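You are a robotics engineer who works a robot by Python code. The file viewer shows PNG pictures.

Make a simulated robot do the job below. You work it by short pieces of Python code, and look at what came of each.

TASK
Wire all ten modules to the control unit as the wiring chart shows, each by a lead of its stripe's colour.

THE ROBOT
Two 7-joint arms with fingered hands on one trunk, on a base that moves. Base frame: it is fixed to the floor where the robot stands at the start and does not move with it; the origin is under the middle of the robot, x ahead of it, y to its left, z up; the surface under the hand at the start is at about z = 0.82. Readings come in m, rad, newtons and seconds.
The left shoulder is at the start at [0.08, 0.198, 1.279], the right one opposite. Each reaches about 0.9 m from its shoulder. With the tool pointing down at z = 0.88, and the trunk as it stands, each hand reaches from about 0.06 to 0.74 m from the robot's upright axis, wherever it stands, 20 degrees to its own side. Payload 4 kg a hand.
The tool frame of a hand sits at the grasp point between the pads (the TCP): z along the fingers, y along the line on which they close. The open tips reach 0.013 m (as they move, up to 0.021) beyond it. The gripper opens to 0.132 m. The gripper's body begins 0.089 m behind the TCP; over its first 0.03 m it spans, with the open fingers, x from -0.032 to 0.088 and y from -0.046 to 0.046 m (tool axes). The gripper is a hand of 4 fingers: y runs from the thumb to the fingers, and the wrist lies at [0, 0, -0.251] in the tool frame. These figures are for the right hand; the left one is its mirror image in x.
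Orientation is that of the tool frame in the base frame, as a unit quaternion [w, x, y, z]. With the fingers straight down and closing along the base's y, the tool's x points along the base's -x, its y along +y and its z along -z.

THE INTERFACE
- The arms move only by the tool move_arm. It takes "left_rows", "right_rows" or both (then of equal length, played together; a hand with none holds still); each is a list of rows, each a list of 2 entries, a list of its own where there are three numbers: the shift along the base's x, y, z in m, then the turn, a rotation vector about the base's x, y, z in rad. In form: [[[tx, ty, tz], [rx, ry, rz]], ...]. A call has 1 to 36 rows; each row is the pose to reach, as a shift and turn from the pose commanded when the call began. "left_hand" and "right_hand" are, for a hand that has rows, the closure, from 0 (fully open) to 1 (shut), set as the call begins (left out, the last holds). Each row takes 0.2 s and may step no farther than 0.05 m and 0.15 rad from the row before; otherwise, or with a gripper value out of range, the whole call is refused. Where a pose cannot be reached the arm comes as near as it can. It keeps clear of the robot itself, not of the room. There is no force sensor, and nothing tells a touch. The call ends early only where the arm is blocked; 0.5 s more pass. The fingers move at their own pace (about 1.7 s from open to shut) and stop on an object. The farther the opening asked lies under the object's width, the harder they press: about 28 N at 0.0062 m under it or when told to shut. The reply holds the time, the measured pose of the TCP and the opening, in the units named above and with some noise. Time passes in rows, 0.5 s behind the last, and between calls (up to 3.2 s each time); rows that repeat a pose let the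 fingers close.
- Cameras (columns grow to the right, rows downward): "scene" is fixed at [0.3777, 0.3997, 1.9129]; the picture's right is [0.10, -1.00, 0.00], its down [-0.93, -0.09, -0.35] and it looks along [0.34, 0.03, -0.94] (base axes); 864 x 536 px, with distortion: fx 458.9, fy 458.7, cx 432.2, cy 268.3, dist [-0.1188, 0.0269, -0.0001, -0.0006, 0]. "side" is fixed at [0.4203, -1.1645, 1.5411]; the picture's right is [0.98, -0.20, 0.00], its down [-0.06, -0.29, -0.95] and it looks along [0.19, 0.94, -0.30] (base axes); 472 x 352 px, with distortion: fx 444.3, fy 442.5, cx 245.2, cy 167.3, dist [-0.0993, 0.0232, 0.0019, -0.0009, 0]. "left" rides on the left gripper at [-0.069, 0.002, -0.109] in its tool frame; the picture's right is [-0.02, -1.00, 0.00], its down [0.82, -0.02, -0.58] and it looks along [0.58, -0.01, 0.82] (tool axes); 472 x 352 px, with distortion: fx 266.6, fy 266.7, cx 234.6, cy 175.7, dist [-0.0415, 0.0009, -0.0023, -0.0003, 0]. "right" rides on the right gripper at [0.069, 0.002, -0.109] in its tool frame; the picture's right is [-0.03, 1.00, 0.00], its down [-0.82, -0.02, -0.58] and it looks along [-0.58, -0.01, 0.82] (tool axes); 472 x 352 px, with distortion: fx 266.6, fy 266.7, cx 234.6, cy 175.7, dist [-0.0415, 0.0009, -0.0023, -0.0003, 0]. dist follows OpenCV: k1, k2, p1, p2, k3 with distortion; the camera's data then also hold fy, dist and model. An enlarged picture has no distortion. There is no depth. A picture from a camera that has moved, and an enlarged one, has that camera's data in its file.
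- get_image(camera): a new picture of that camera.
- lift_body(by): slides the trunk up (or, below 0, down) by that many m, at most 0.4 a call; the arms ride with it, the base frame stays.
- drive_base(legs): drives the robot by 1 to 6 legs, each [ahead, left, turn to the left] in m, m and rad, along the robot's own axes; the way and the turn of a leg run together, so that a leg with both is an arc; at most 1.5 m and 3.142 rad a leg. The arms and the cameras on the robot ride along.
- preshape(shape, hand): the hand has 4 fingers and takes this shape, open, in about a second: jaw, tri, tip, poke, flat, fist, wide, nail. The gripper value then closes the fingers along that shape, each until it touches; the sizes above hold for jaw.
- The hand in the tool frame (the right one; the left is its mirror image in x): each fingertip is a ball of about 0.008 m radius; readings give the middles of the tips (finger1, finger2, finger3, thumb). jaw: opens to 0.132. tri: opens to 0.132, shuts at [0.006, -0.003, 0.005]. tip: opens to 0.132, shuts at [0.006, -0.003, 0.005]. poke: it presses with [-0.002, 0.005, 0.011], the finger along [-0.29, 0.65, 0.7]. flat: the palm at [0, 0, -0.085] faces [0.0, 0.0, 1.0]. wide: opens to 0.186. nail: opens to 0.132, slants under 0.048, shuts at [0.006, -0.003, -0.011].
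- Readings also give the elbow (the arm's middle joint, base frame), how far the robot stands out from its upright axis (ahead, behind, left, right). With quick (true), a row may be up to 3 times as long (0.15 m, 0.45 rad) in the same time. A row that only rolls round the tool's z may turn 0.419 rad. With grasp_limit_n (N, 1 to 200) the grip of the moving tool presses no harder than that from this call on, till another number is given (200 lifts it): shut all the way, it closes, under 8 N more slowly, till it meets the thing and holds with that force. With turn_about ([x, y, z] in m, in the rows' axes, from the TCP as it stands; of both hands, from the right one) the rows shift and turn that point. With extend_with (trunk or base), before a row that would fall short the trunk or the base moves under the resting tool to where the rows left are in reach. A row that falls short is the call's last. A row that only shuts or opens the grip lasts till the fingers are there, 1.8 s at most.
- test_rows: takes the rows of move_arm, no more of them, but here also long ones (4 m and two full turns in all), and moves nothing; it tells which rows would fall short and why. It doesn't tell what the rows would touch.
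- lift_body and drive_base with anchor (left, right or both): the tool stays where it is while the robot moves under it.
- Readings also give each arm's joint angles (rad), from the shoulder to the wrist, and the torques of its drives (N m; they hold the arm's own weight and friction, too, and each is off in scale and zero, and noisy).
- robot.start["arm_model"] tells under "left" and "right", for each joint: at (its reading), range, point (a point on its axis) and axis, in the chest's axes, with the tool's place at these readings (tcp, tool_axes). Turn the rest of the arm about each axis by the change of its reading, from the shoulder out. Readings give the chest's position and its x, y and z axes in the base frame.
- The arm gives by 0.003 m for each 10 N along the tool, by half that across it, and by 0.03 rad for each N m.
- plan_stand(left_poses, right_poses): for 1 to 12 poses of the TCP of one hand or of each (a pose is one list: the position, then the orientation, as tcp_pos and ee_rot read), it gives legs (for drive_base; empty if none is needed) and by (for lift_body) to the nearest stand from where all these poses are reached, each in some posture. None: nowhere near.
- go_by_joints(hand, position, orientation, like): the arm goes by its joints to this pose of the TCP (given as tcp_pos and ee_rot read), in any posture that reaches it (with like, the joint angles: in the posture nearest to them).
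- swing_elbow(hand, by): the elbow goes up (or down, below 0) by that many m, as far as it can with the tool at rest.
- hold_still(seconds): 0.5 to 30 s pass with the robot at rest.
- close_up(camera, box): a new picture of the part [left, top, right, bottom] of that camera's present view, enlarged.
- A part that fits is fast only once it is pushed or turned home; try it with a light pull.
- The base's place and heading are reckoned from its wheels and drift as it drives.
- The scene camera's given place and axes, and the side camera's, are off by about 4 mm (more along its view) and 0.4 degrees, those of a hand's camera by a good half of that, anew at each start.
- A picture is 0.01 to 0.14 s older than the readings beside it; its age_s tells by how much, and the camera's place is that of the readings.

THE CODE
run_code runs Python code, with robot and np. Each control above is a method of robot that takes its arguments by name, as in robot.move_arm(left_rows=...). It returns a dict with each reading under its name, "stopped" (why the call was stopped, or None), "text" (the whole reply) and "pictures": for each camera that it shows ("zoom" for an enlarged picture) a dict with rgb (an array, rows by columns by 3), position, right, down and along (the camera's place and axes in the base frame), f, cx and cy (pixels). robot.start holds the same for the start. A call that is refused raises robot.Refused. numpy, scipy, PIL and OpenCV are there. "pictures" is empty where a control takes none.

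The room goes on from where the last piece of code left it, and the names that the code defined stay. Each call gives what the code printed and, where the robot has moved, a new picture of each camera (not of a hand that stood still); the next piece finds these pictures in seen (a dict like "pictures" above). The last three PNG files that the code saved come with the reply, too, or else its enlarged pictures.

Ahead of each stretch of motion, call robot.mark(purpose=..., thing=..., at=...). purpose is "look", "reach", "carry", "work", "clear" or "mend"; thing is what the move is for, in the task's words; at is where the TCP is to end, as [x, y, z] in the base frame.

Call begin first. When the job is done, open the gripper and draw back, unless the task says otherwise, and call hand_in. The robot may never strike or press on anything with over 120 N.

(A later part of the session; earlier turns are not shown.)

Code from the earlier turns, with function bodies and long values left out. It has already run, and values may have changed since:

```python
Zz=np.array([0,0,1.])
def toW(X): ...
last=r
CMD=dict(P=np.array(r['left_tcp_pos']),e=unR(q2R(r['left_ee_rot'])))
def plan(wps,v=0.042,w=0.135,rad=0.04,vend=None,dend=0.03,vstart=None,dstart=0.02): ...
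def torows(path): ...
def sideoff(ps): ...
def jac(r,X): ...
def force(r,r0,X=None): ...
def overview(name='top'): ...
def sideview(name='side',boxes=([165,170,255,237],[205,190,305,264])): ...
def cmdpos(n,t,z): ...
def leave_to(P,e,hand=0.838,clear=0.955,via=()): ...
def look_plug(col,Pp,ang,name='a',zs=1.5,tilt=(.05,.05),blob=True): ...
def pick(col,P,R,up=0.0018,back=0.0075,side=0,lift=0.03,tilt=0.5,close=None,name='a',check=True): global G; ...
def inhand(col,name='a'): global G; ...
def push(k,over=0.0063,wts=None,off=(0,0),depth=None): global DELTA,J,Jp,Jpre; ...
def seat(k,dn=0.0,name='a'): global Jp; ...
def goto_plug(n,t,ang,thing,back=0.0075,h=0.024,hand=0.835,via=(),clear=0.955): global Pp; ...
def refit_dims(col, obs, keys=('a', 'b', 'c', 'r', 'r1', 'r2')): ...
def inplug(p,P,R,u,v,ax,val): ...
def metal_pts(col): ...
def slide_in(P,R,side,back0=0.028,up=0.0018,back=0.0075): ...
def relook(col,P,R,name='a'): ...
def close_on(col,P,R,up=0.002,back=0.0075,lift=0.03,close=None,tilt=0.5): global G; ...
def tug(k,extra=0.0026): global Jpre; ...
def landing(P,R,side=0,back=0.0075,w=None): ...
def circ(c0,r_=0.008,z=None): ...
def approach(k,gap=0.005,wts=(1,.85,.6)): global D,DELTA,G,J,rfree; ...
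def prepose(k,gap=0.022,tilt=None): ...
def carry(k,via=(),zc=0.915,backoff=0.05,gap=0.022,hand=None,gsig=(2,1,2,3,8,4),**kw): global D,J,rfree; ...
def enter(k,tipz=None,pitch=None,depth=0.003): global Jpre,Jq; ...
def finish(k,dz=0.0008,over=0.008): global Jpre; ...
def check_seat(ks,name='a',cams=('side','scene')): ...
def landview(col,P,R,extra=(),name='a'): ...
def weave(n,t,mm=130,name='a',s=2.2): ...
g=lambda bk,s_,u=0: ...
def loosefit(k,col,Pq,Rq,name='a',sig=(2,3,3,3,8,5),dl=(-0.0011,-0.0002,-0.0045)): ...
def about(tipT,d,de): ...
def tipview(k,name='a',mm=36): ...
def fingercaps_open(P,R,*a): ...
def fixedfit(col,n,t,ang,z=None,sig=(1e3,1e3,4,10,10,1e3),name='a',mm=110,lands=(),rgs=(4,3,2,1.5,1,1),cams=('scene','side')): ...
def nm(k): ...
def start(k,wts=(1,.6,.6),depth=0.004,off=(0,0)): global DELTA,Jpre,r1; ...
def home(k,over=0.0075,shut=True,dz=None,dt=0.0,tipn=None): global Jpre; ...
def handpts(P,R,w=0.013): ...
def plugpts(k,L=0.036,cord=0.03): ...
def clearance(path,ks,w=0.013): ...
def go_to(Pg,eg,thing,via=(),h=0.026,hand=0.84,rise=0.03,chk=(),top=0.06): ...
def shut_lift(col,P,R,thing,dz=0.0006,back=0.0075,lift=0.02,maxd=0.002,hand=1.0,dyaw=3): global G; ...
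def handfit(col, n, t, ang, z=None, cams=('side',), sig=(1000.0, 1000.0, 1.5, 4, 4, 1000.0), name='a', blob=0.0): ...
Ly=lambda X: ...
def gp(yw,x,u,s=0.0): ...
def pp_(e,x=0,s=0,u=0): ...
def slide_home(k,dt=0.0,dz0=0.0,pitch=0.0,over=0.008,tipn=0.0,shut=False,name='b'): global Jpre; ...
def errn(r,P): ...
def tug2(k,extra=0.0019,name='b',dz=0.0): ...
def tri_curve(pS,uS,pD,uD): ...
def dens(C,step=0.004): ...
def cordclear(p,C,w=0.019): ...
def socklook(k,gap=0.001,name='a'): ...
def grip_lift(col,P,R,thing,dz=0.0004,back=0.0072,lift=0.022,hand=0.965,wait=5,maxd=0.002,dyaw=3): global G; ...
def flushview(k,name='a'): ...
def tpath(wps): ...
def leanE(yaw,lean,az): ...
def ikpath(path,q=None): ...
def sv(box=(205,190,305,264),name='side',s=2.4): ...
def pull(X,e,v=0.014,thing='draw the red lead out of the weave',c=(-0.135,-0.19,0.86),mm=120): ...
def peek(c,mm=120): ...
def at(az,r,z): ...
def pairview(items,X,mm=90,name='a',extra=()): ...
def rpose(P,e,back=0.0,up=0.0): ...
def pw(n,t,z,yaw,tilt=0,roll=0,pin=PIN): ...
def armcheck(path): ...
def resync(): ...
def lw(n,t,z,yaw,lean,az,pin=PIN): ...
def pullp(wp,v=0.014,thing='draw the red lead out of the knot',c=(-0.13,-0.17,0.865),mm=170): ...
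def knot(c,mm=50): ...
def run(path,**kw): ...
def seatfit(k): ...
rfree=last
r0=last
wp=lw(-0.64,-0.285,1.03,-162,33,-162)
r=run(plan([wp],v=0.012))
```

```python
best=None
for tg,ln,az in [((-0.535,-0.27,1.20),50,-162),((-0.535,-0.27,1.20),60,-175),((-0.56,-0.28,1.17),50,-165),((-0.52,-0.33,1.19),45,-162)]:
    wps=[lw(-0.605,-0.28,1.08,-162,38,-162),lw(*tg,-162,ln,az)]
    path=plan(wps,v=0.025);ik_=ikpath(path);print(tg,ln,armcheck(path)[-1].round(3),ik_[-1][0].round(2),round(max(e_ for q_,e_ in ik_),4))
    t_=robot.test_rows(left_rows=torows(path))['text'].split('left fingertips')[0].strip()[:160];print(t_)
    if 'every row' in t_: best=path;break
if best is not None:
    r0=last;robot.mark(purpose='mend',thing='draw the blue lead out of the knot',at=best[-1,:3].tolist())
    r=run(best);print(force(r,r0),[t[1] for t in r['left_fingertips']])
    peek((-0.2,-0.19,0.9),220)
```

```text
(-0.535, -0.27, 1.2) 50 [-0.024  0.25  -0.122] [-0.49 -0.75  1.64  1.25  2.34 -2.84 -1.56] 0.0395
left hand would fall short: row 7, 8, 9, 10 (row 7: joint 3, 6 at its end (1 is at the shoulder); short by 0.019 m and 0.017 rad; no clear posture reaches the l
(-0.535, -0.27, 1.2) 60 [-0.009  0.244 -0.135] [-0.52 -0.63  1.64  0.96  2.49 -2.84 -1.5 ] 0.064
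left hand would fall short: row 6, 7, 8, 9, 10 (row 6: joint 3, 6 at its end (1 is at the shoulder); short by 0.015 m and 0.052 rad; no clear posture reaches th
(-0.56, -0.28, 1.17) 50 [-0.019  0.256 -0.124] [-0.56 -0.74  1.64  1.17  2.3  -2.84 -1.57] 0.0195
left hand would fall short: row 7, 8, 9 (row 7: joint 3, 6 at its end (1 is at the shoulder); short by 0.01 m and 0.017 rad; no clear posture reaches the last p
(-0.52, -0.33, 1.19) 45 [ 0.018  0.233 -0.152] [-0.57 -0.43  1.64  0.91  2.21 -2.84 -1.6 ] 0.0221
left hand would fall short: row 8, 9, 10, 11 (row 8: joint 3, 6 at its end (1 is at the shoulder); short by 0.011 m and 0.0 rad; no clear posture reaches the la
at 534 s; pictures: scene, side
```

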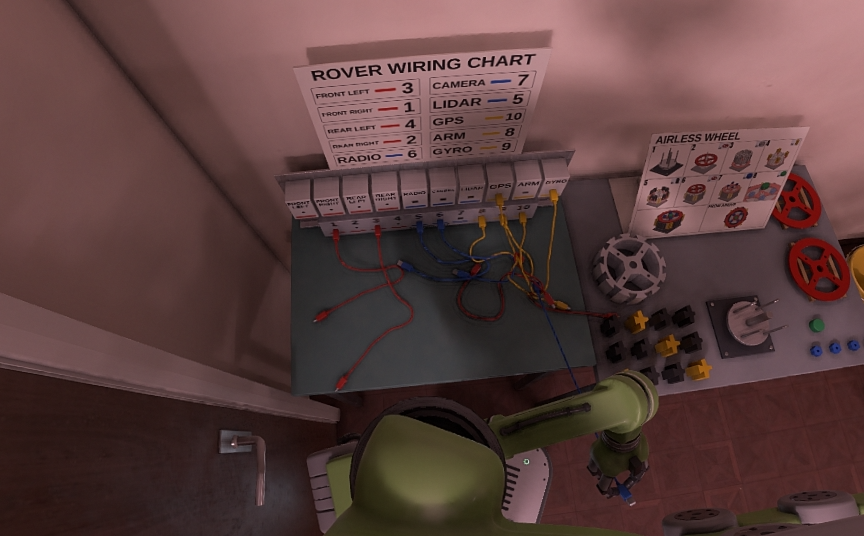

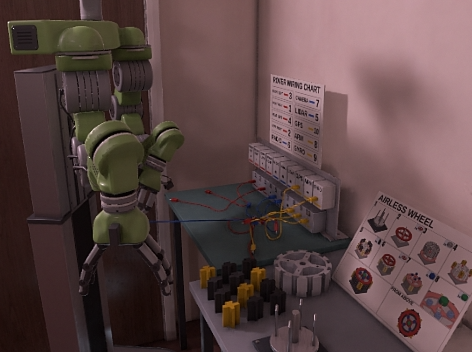

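```python
wp=lw(-0.51,-0.27,1.045,-160,25,-160)
path=plan([wp],v=0.035);print(armcheck(path)[-1].round(3),ikpath(path)[-1])
robot.mark(purpose='mend',thing='draw the blue lead out of the knot',at=(wp[0]+0.16*Zz).tolist())
r=run(path)
c0=last['chest position'][2]
r=robot.lift_body(by=0.16);print(r['stopped'],r['chest position'][2]-c0,toW(np.array(r['left_tcp_pos'])),r['text'][:200])
peek((-0.2,-0.19,0.9),220)
```

```text
[-0.012  0.261 -0.126] (array([-0.6338, -0.717 ,  1.4479,  1.2968,  1.7092, -2.7778, -1.8383]), np.float64(5.2401609629101325e-05))
t 535.6 stop None W [-0.4911 -0.2635  1.0447] e [-160.19   25.12   -0.27] err mm [ 1.02  0.42 -0.82] w 0.0 q [-0.632, -0.728, 1.463, 1.285, 1.702, -2.77, -1.855] cz 1.3978
None 0.03520000000000012 [-0.4916 -0.2625  1.0758] time: 536.8
left_tcp_pos: [0.4506, 0.1024, 1.0758]
left_ee_rot: [-0.209, -0.261, 0.941, -0.057]
left_width: 0.0
left_shape: tip
left_fingertips: [[-0.0185, 0.007, 0.0065], [0.0182, 0.0128, 0.0052], [0
at 537 s; pictures: scene, right, left, side, b.png, c.png
```

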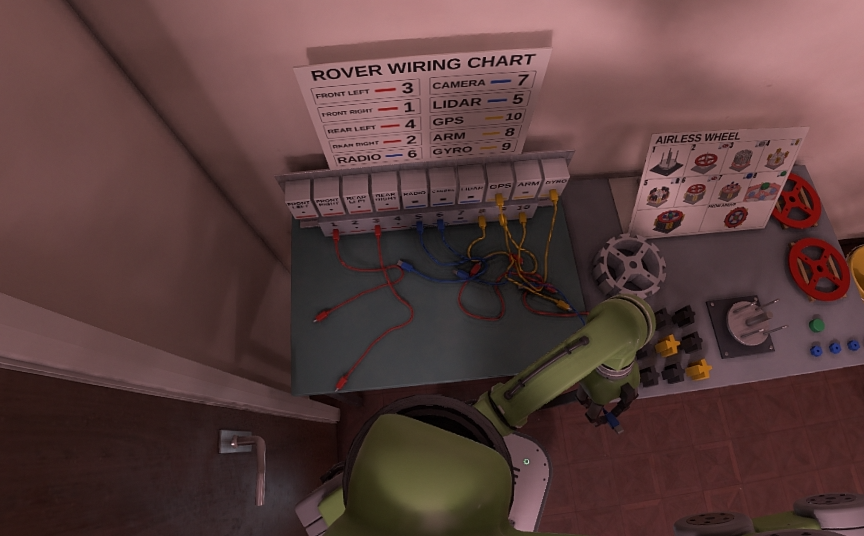

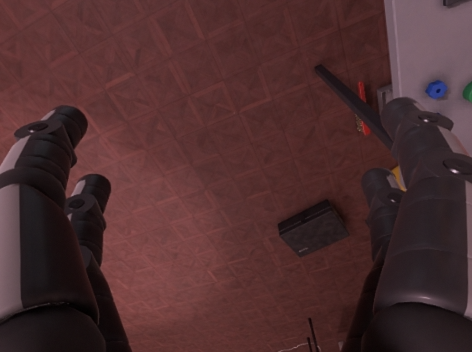

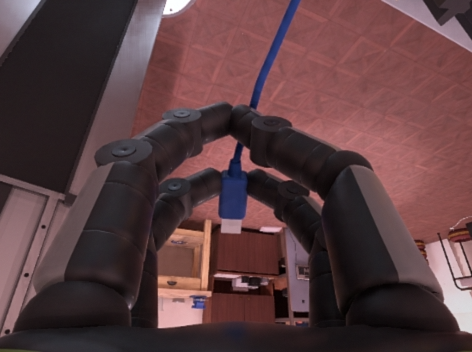

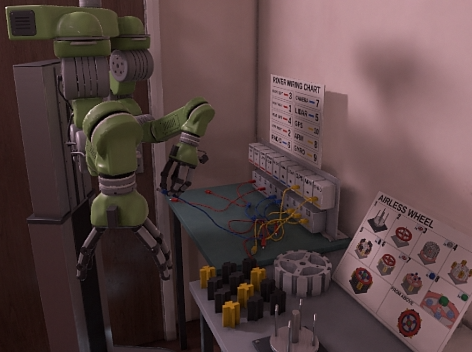

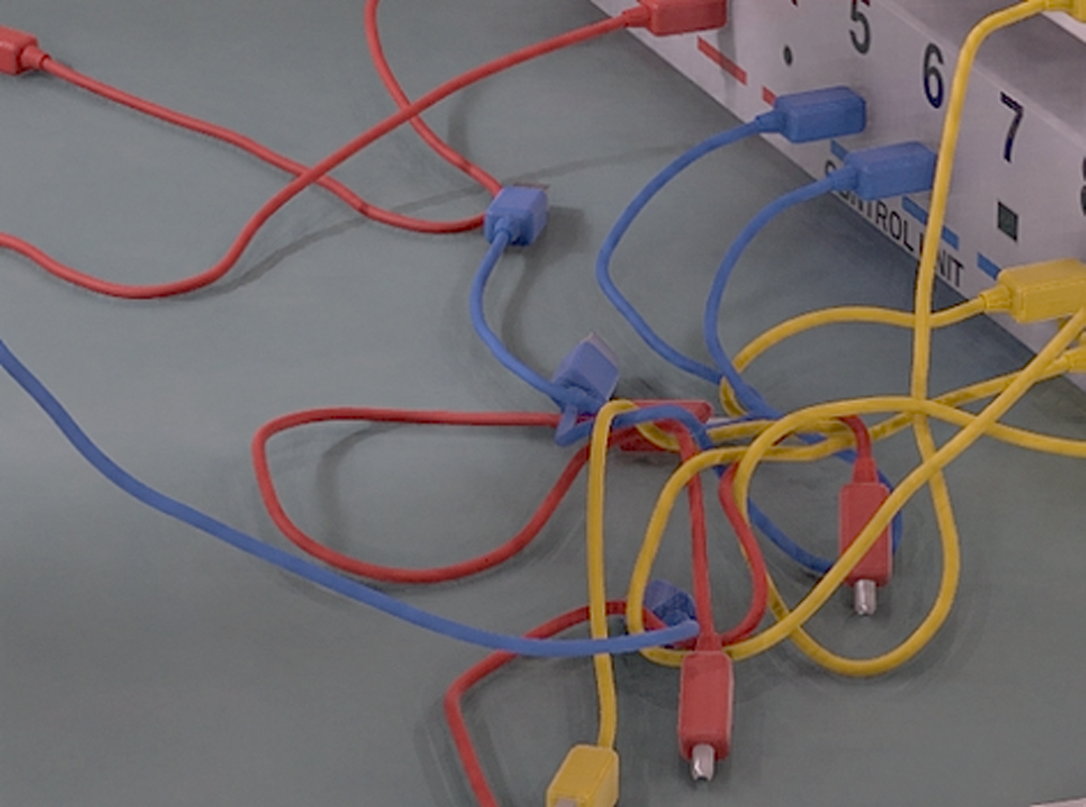

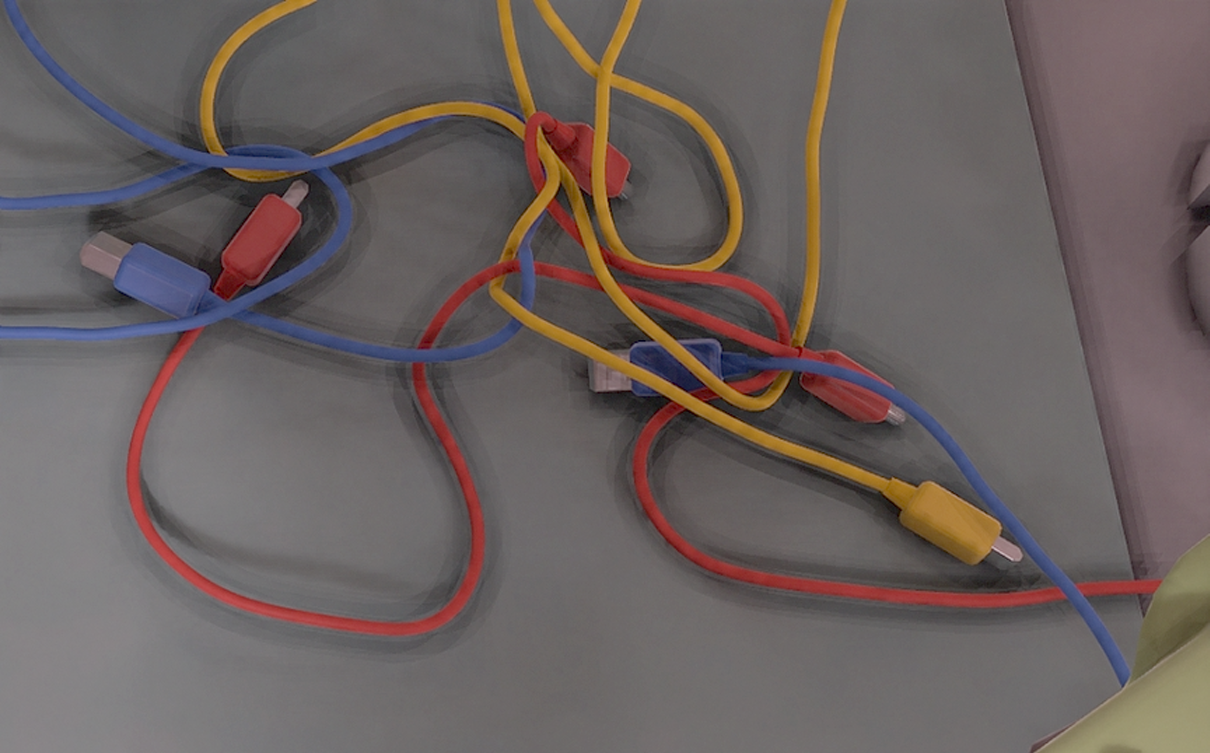

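```python
last=robot.hold_still(seconds=0.5) if False else r
print(last['chest position'],last['left_tcp_pos'],CMD['P'])
CMD['P']=CMD['P']+0.0352*Zz
for tg,yw,ln in [((-0.50,-0.50,1.13),-135,25),((-0.47,-0.47,1.19),-135,35),((-0.53,-0.46,1.15),-140,30)]:
    wps=[lw(-0.47,-0.42,1.10,-143,25,-143),lw(*tg,yw,ln,yw)]
    path=plan(wps,v=0.025);ik_=ikpath(path);print(tg,round(np.linalg.norm(np.array(tg)-[-0.2,-0.2,0.86]),3),armcheck(path)[-1].round(3),ik_[-1][0].round(2),round(max(e_ for q_,e_ in ik_),4))
    print(robot.test_rows(left_rows=torows(path))['text'].split('left fingertips')[0].strip()[:160])
```

```text
[0.2156, 0.2312, 1.433] [0.4506, 0.1024, 1.0758] [0.4504 0.1009 1.0455]
(-0.5, -0.5, 1.13) 0.503 [ 0.093  0.177 -0.165] [-0.84  0.15  1.11  0.8   1.22 -2.27 -1.67] 0.0001
every row is in reach
(-0.47, -0.47, 1.19) 0.505 [ 0.079  0.194 -0.167] [-0.69  0.01  1.3   0.84  1.47 -2.35 -1.65] 0.0001
every row is in reach
(-0.53, -0.46, 1.15) 0.51 [ 0.069  0.204 -0.167] [-0.83 -0.07  1.28  0.91  1.37 -2.35 -1.65] 0.0001
every row is in reach
at 540 s; pictures: scene, side
```

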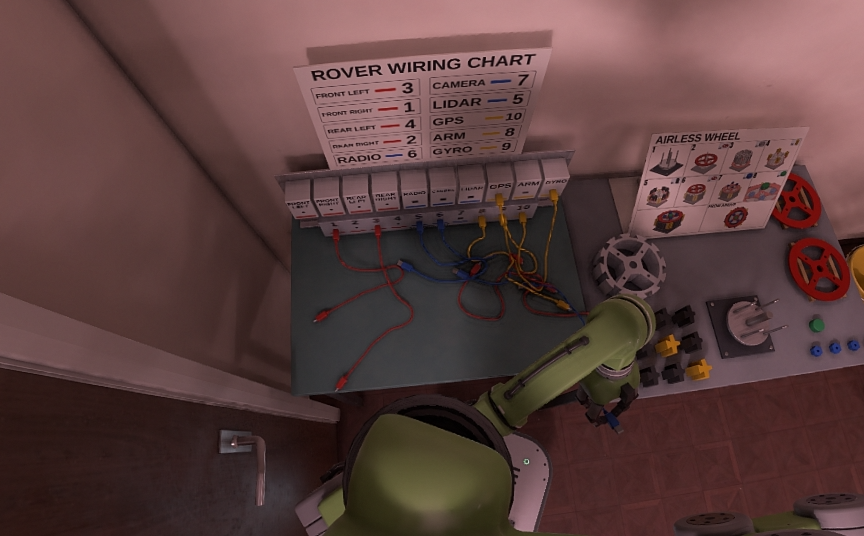

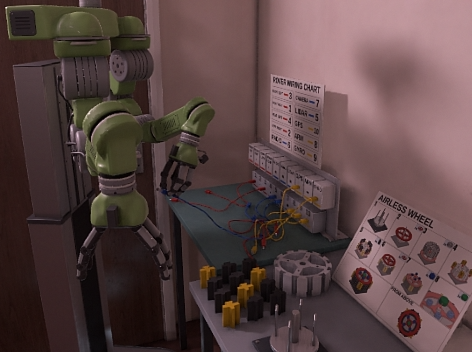

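```python
r0=last
wps=[lw(-0.465,-0.39,1.12,-146,28,-146),lw(-0.46,-0.455,1.185,-136,35,-136)]
path=plan(wps,v=0.025,vend=0.012,dend=0.04)
robot.mark(purpose='mend',thing='draw the blue lead out of the knot',at=path[-1,:3].tolist())
r=run(path);print(force(r,r0),[t[1] for t in r['left_fingertips']])
peek((-0.22,-0.21,0.89),240)
```

```text
t 542.8 stop None W [-0.4462 -0.443   1.1775] e [-135.74   35.14   -0.5 ] err mm [ 0.49 -0.06 -4.87] w 0.0 q [-0.656, -0.044, 1.342, 0.826, 1.499, -2.367, -1.691] cz 1.433
(array([ 2.2, -4. ,  3.2]), 8.8) [0.007, 0.0128, -0.0125, -0.0018]
at 544 s; pictures: scene, left, side, b.png, c.png
```

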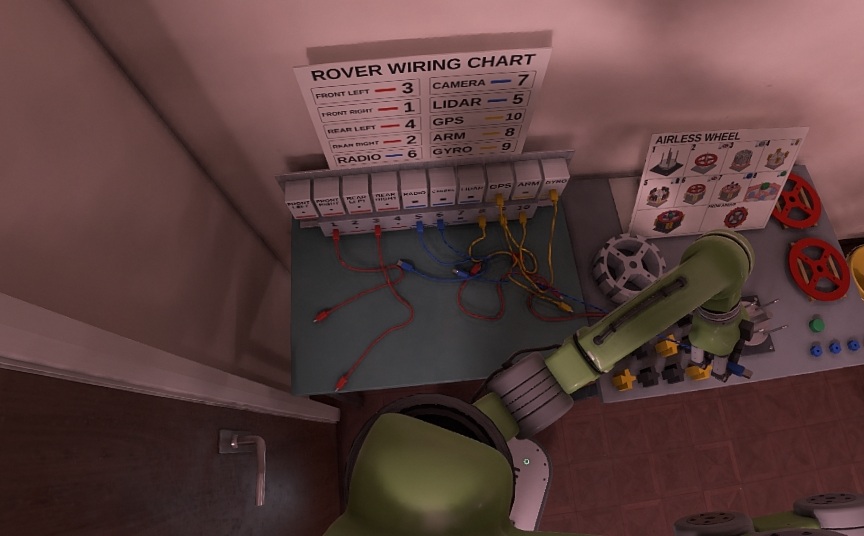

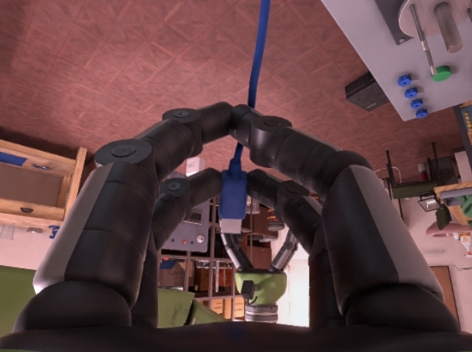

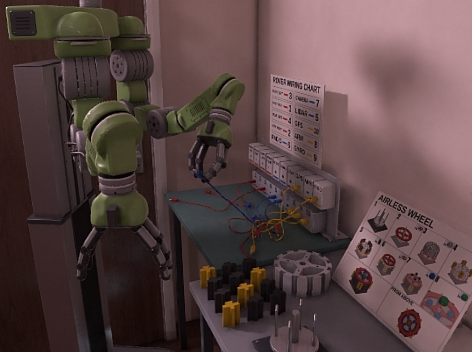

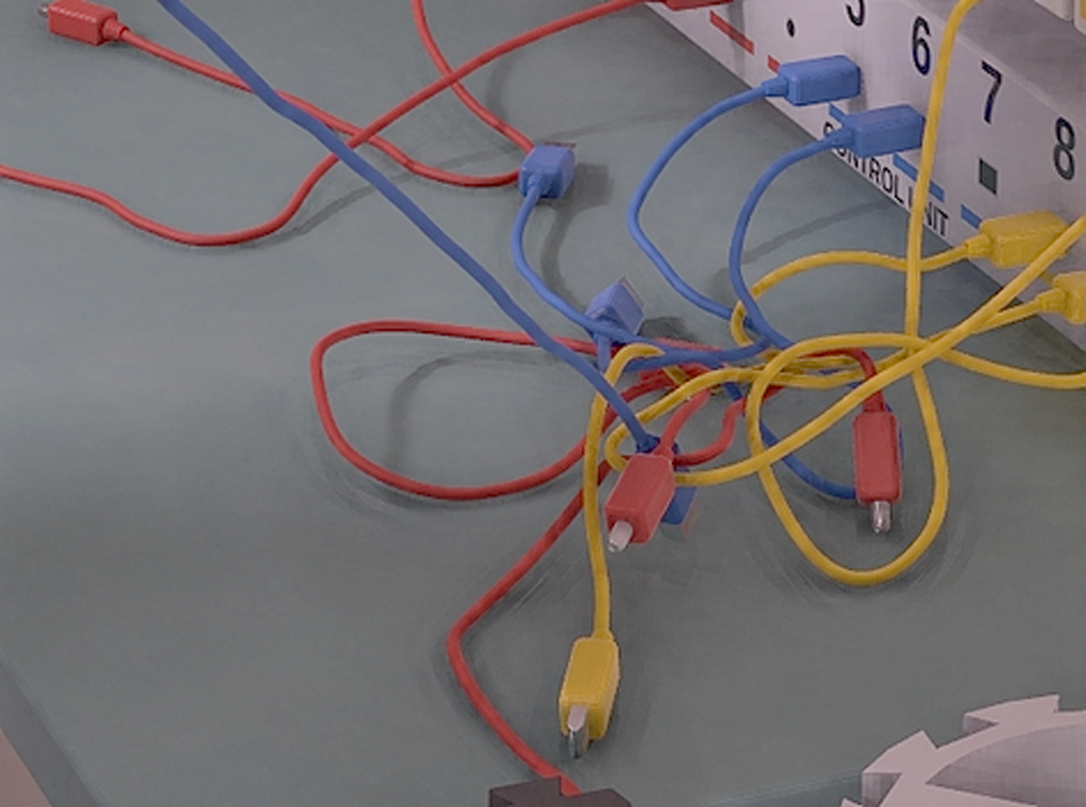

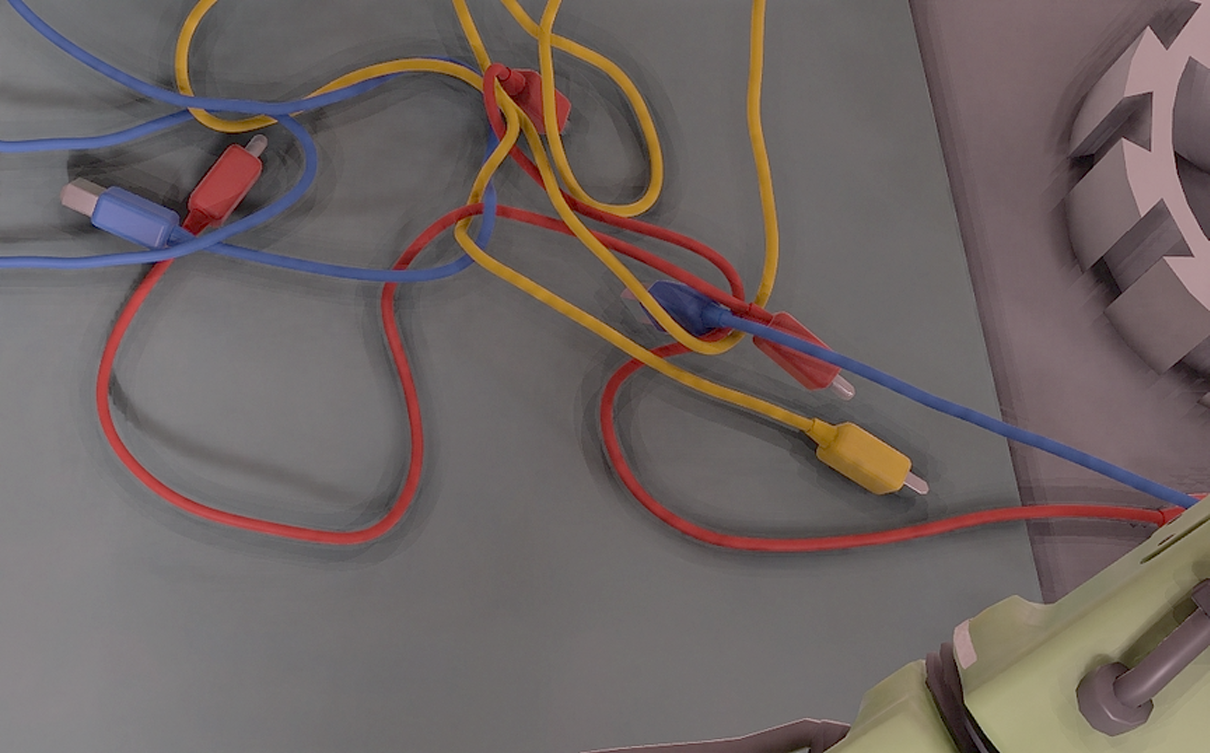

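```python
CMD['P']=CMD['P']-0.004*Zz
best=None
for tg,yw,ln in [((-0.44,-0.46,1.265),-133,45),((-0.45,-0.48,1.255),-133,42),((-0.46,-0.49,1.24),-133,40)]:
    path=plan([lw(*tg,yw,ln,yw)],v=0.012);ik_=ikpath(path);print(tg,round(np.linalg.norm(np.array(tg)-[-0.215,-0.225,0.87]),3),armcheck(path)[-1].round(3),ik_[-1][0].round(2),round(max(e_ for q_,e_ in ik_),4))
    t_=robot.test_rows(left_rows=torows(path))['text'].split('left fingertips')[0].strip()[:160];print(t_)
    if 'every row' in t_: best=path;break
r0=last;robot.mark(purpose='mend',thing='draw the blue lead out of the knot',at=best[-1,:3].tolist())
r=run(best);print(force(r,r0),[t[1] for t in r['left_fingertips']])
peek((-0.22,-0.22,0.90),240)
```

```text
(-0.44, -0.46, 1.265) 0.512 [ 0.079  0.194 -0.167] [-0.55  0.02  1.44  0.77  1.68 -2.36 -1.62] 0.0001
every row is in reach
t 549.4 stop None W [-0.4278 -0.4478  1.2608] e [-133.03   44.77   -0.06] err mm [0.48 0.48 1.39] w 0.0 q [-0.56, 0.01, 1.449, 0.766, 1.677, -2.368, -1.614] cz 1.433
(array([-1.6, -1.5,  0.7]), 1.8) [0.007, 0.0128, -0.0125, -0.0018]
at 550 s; pictures: scene, left, side, b.png, c.png
```

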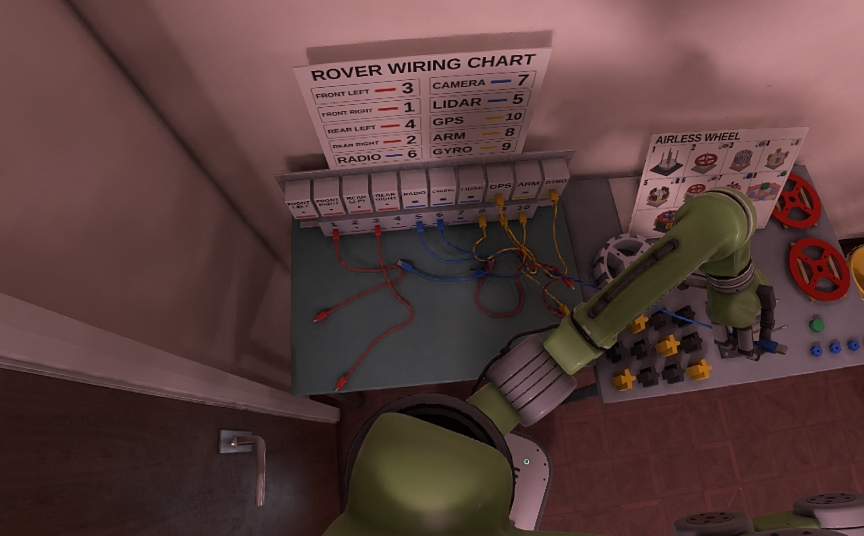

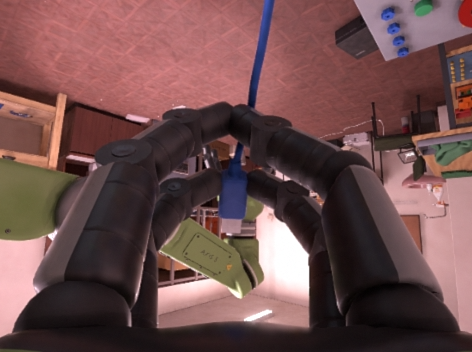

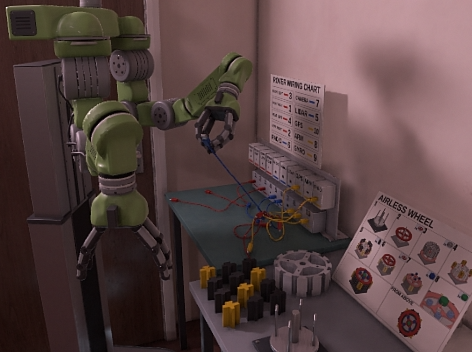

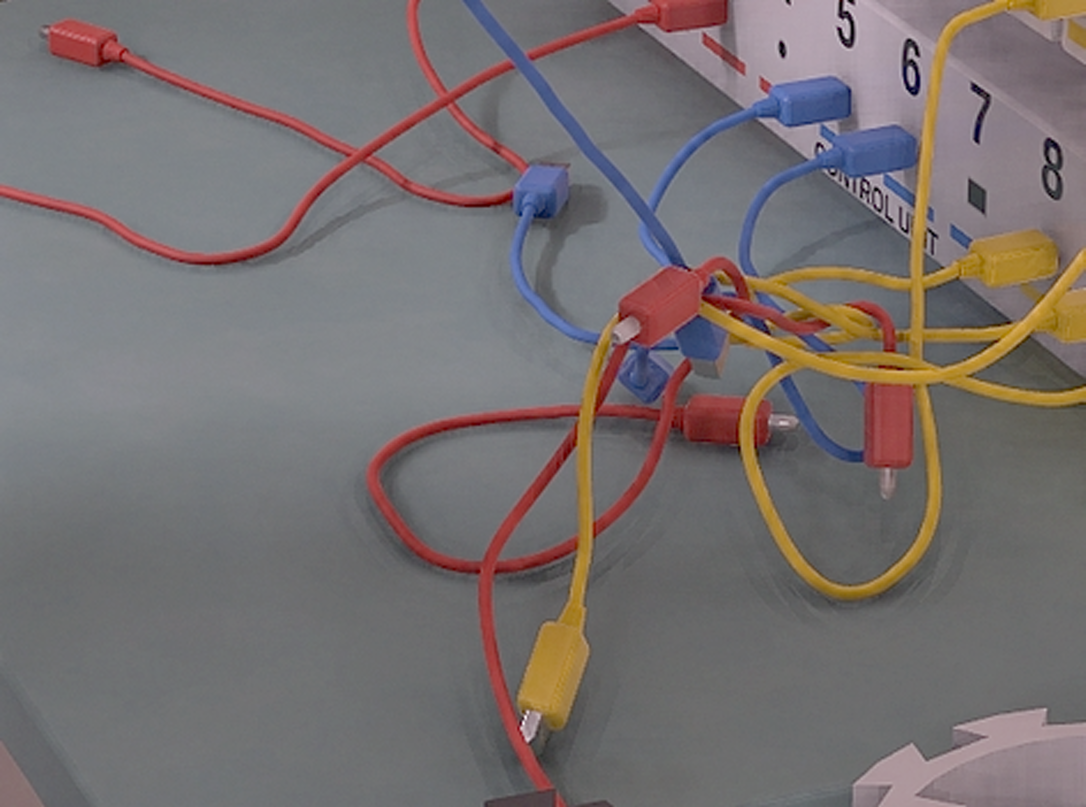

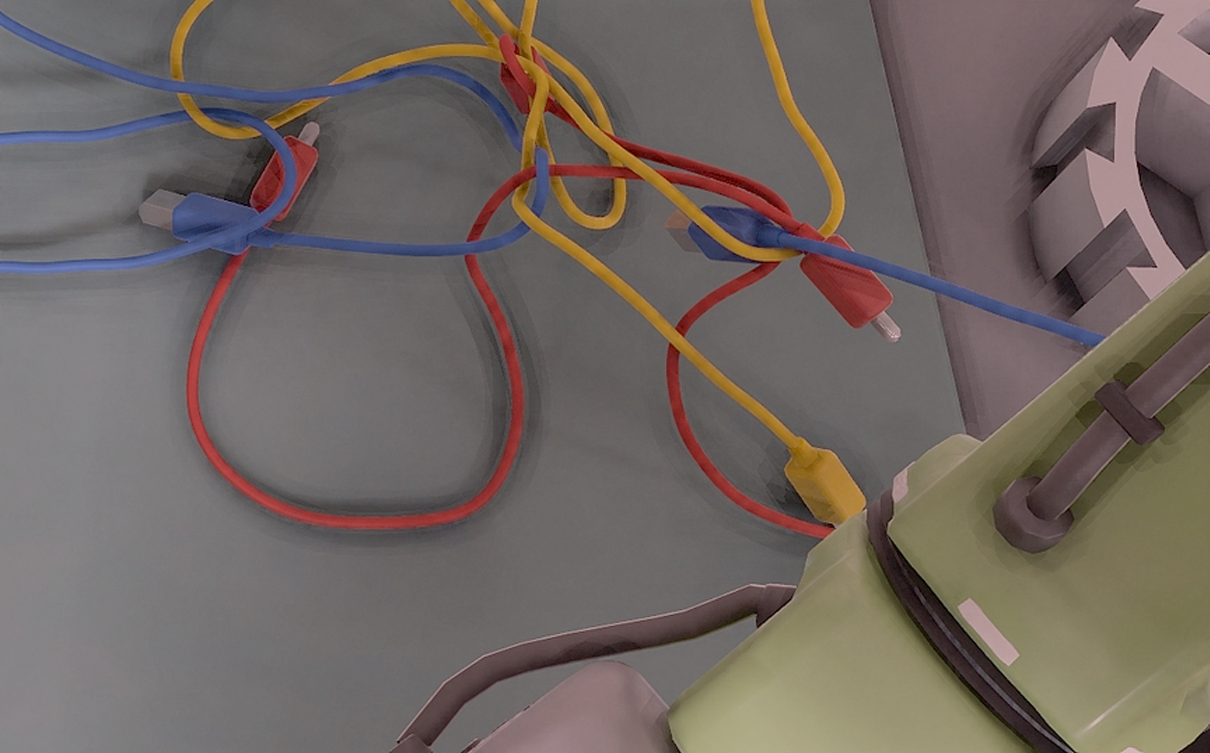

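```python
knot((-0.205,-0.23,0.925),50)
```

```text
at 554 s; pictures: b.png, c.png
```

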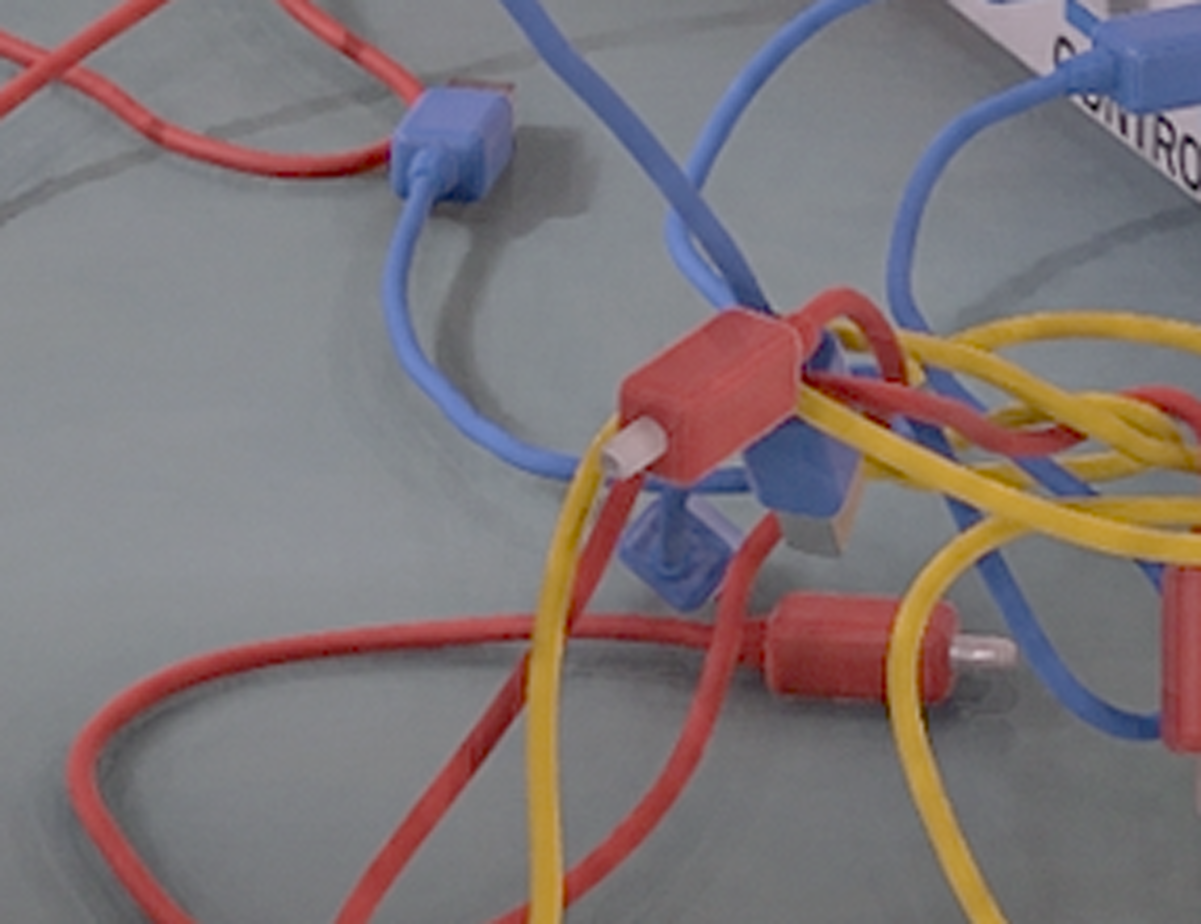

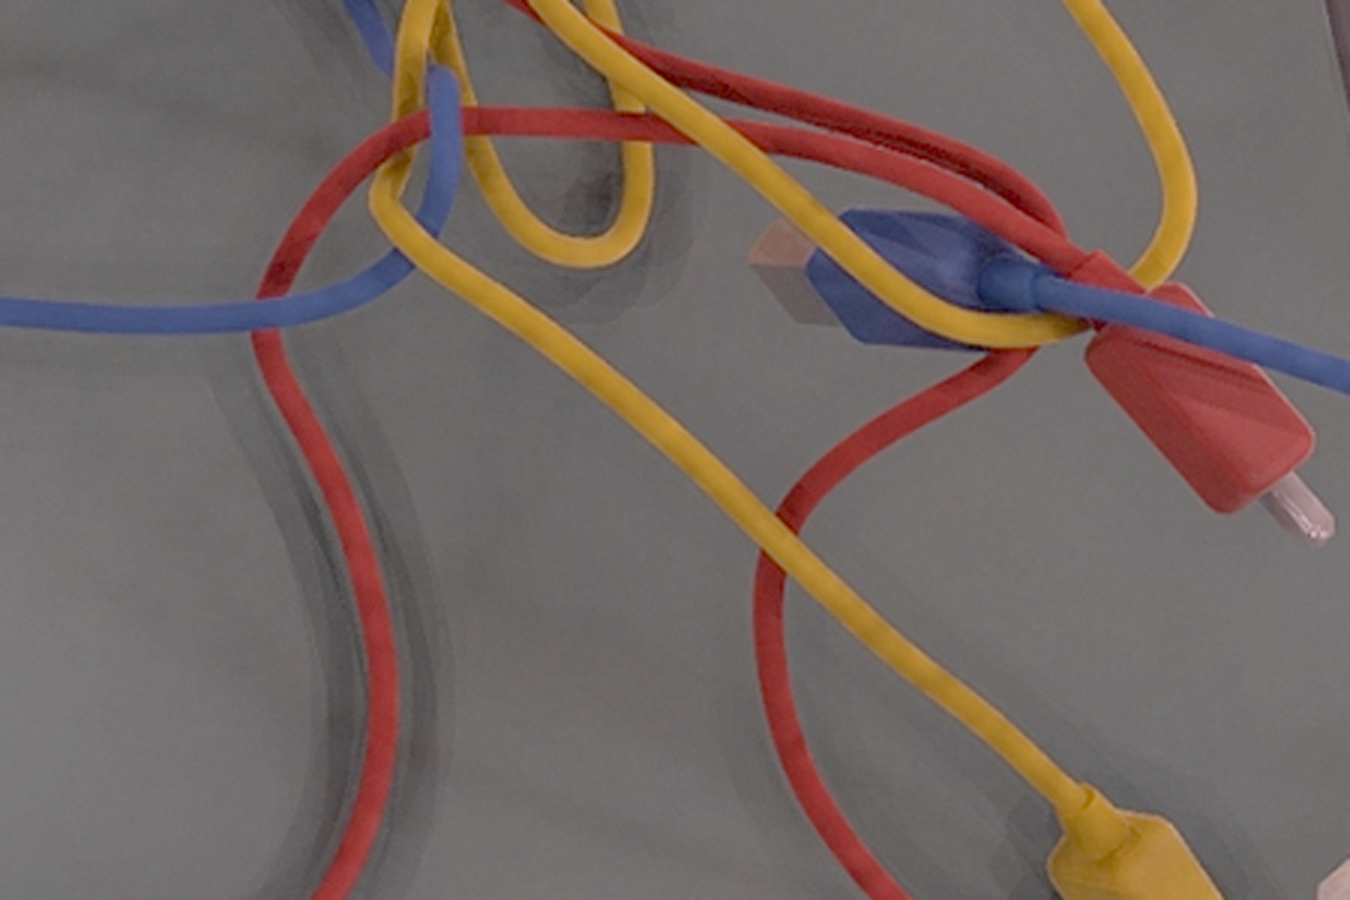

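```python
c=toW(CMD['P']);print(c,CMD['e'])
def ev(wps):
    path=plan(wps,v=0.03);ik_=ikpath(path);Q=np.array([q_ for q_,e_ in ik_]);return path,round(max(e_ for q_,e_ in ik_),4),Q[-1].round(2),Q[:,5].min().round(2),Q[:,2].max().round(2)
for z in (1.34,1.38):
  for yw,ln,az in [(-110,45,-110),(-100,55,-100),(-90,50,-90),(-80,45,-80),(-70,35,-70),(-90,70,-90)]:
    wps=[lw(-0.29,-0.35,z-0.015,(yw-133)/2,(ln+45)/2,(az-133)/2),lw(-0.13,-0.2,z,yw,ln,az)]
    print(z,yw,ln,az,ev(wps)[1:])
```

```text
[-0.4283 -0.4483  1.2594] [-133.   45.    0.]
1.34 -110 45 -110 (np.float64(0.0114), array([ 0.31,  0.4 ,  1.64,  0.05,  2.19, -2.84, -1.6 ]), np.float64(-2.84), np.float64(1.64))
1.34 -100 55 -100 (np.float64(0.0002), array([ 0.37,  0.14,  1.52,  0.55,  2.21, -2.65, -1.52]), np.float64(-2.65), np.float64(1.64))
1.34 -90 50 -90 (np.float64(0.0002), array([ 0.35,  0.03,  1.56,  0.75,  2.04, -2.6 , -1.38]), np.float64(-2.62), np.float64(1.64))
1.34 -80 45 -80 (np.float64(0.0002), array([ 0.29, -0.04,  1.59,  0.9 ,  1.9 , -2.62, -1.2 ]), np.float64(-2.64), np.float64(1.64))
1.34 -70 35 -70 (np.float64(0.0049), array([ 0.18,  0.  ,  1.64,  0.88,  1.84, -2.84, -0.86]), np.float64(-2.84), np.float64(1.64))
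1.34 -90 70 -90 (np.float64(0.0001), array([ 0.44, -0.16,  1.5 ,  0.86,  2.06, -2.2 , -1.76]), np.float64(-2.36), np.float64(1.61))
1.38 -110 45 -110 (np.float64(0.0216), array([ 0.3 ,  0.47,  1.64,  0.05,  2.22, -2.84, -1.53]), np.float64(-2.84), np.float64(1.64))
1.38 -100 55 -100 (np.float64(0.0002), array([ 0.37,  0.26,  1.51,  0.53,  2.33, -2.74, -1.36]), np.float64(-2.75), np.float64(1.64))
1.38 -90 50 -90 (np.float64(0.0002), array([ 0.35,  0.16,  1.54,  0.72,  2.18, -2.72, -1.21]), np.float64(-2.75), np.float64(1.64))
1.38 -80 45 -80 (np.float64(0.0002), array([ 0.29,  0.11,  1.57,  0.86,  2.07, -2.78, -0.99]), np.float64(-2.8), np.float64(1.64))
1.38 -70 35 -70 (np.float64(0.0217), array([ 0.18,  0.13,  1.64,  0.79,  1.87, -2.84, -0.83]), np.float64(-2.84), np.float64(1.64))
1.38 -90 70 -90 (np.float64(0.0001), array([ 0.44, -0.07,  1.51,  0.84,  2.1 , -2.24, -1.65]), np.float64(-2.41), np.float64(1.64))
at 554 s; pictures: none, as the robot has not moved
```

```python
wps=[lw(-0.33,-0.37,1.33,-118,57,-118),lw(-0.17,-0.235,1.375,-98,68,-98)]
path,er,q,a,b=ev(wps);print(len(path),er,q,a,b)
robot.mark(purpose='mend',thing='lift the blue lead out of the knot',at=path[-1,:3].tolist())
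r=run(path);print([t[1] for t in r['left_fingertips']])
peek((-0.18,-0.21,0.91),240)
```

```text
15 0.0001 [ 0.34 -0.1   1.58  0.8   2.15 -2.33 -1.62] -2.38 1.64
t 557.9 stop None W [-0.1672 -0.2233  1.3645] e [-97.96  68.1   -0.29] err mm [0.58 0.65 0.72] w 0.0 q [0.337, -0.073, 1.536, 0.855, 2.171, -2.344, -1.567] cz 1.4274
[0.007, 0.0128, -0.0125, -0.0018]
at 559 s; pictures: scene, left, side, b.png, c.png
```

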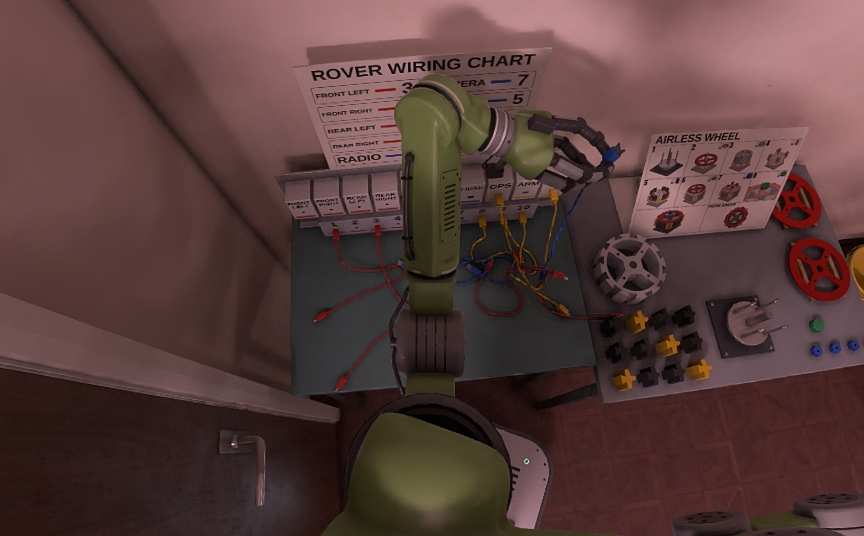

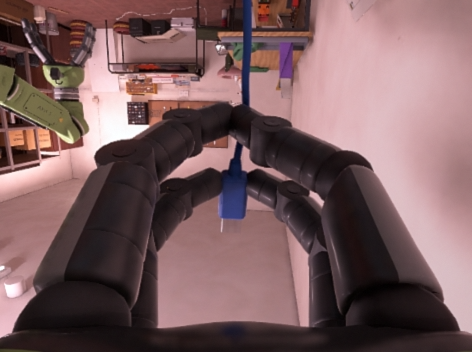

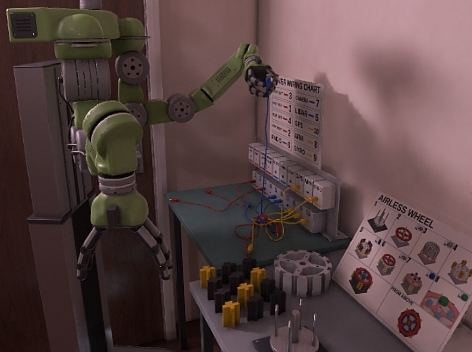

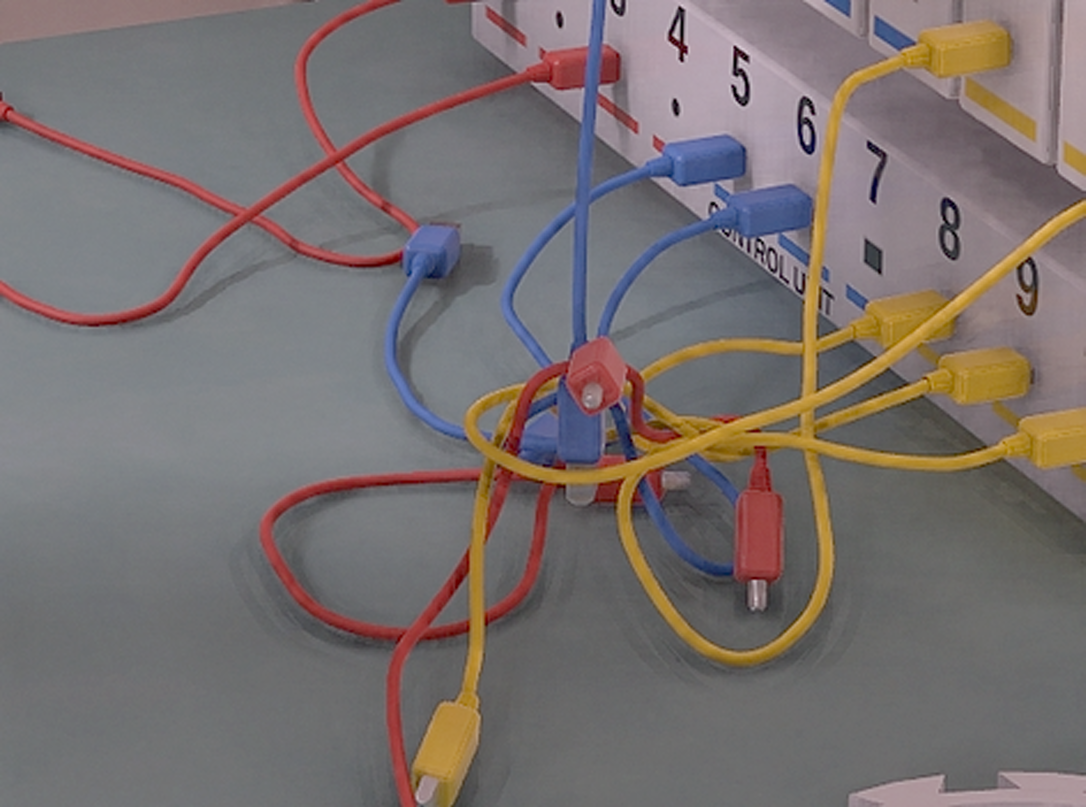

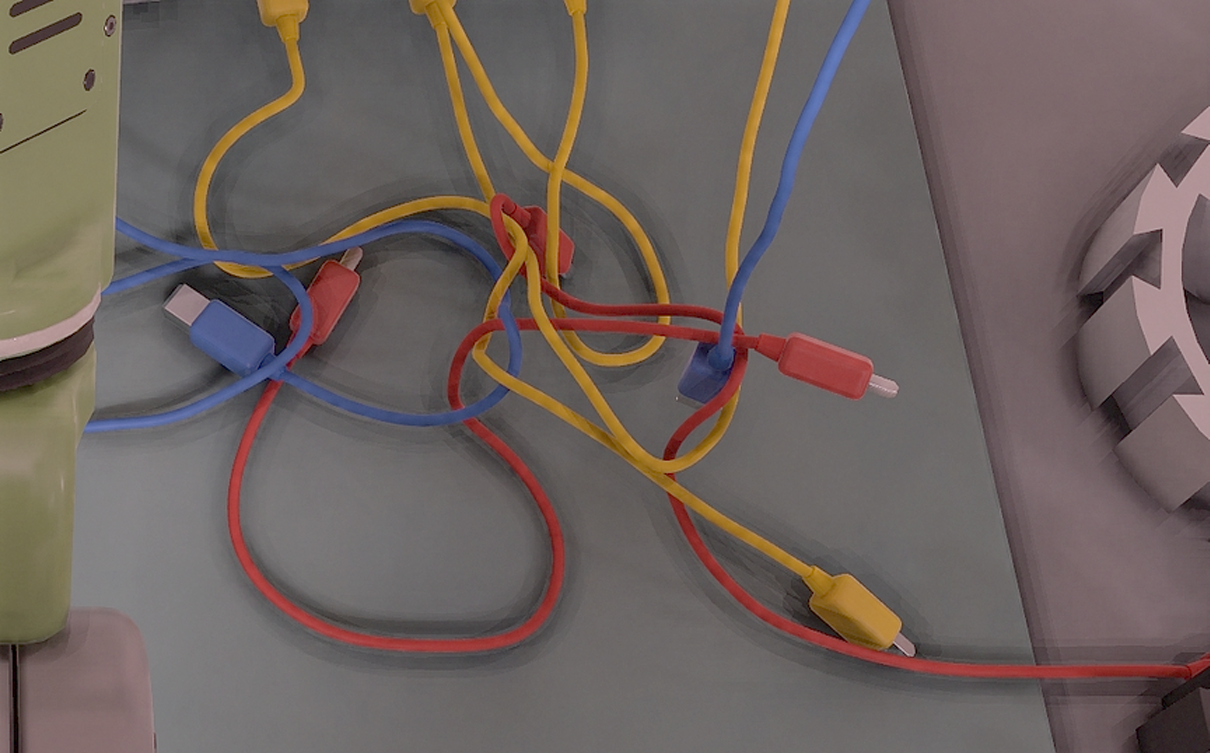

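```python
for tg,yw,ln in [((-0.17,-0.09,1.42),-88,78),((-0.16,-0.09,1.42),-85,80),((-0.15,-0.09,1.42),-80,80)]:
    path,er,q,a,b=ev([lw(*tg,yw,ln,yw)]);print(len(path),er,q,a,b)
    t_=robot.test_rows(left_rows=torows(path))['text'].split('left fingertips')[0].strip()[:160];print(t_)
    if 'every row' in t_: break
robot.mark(purpose='mend',thing='lift the blue lead out of the knot',at=path[-1,:3].tolist())
r=run(path);print([t[1] for t in r['left_fingertips']])
peek((-0.18,-0.18,0.92),260)
```

```text
8 0.0 [ 0.75 -0.22  1.64  0.91  2.54 -2.45 -1.46] -2.45 1.64
every row is in reach
t 561.6 stop None W [-0.1689 -0.0811  1.4067] e [-87.51  78.08  -0.61] err mm [ 0.76  0.47 -0.33] w 0.0 q [0.749, -0.211, 1.63, 0.934, 2.553, -2.449, -1.435] cz 1.424
[0.007, 0.0128, -0.0125, -0.0018]
at 562 s; pictures: scene, left, side, b.png, c.png
```

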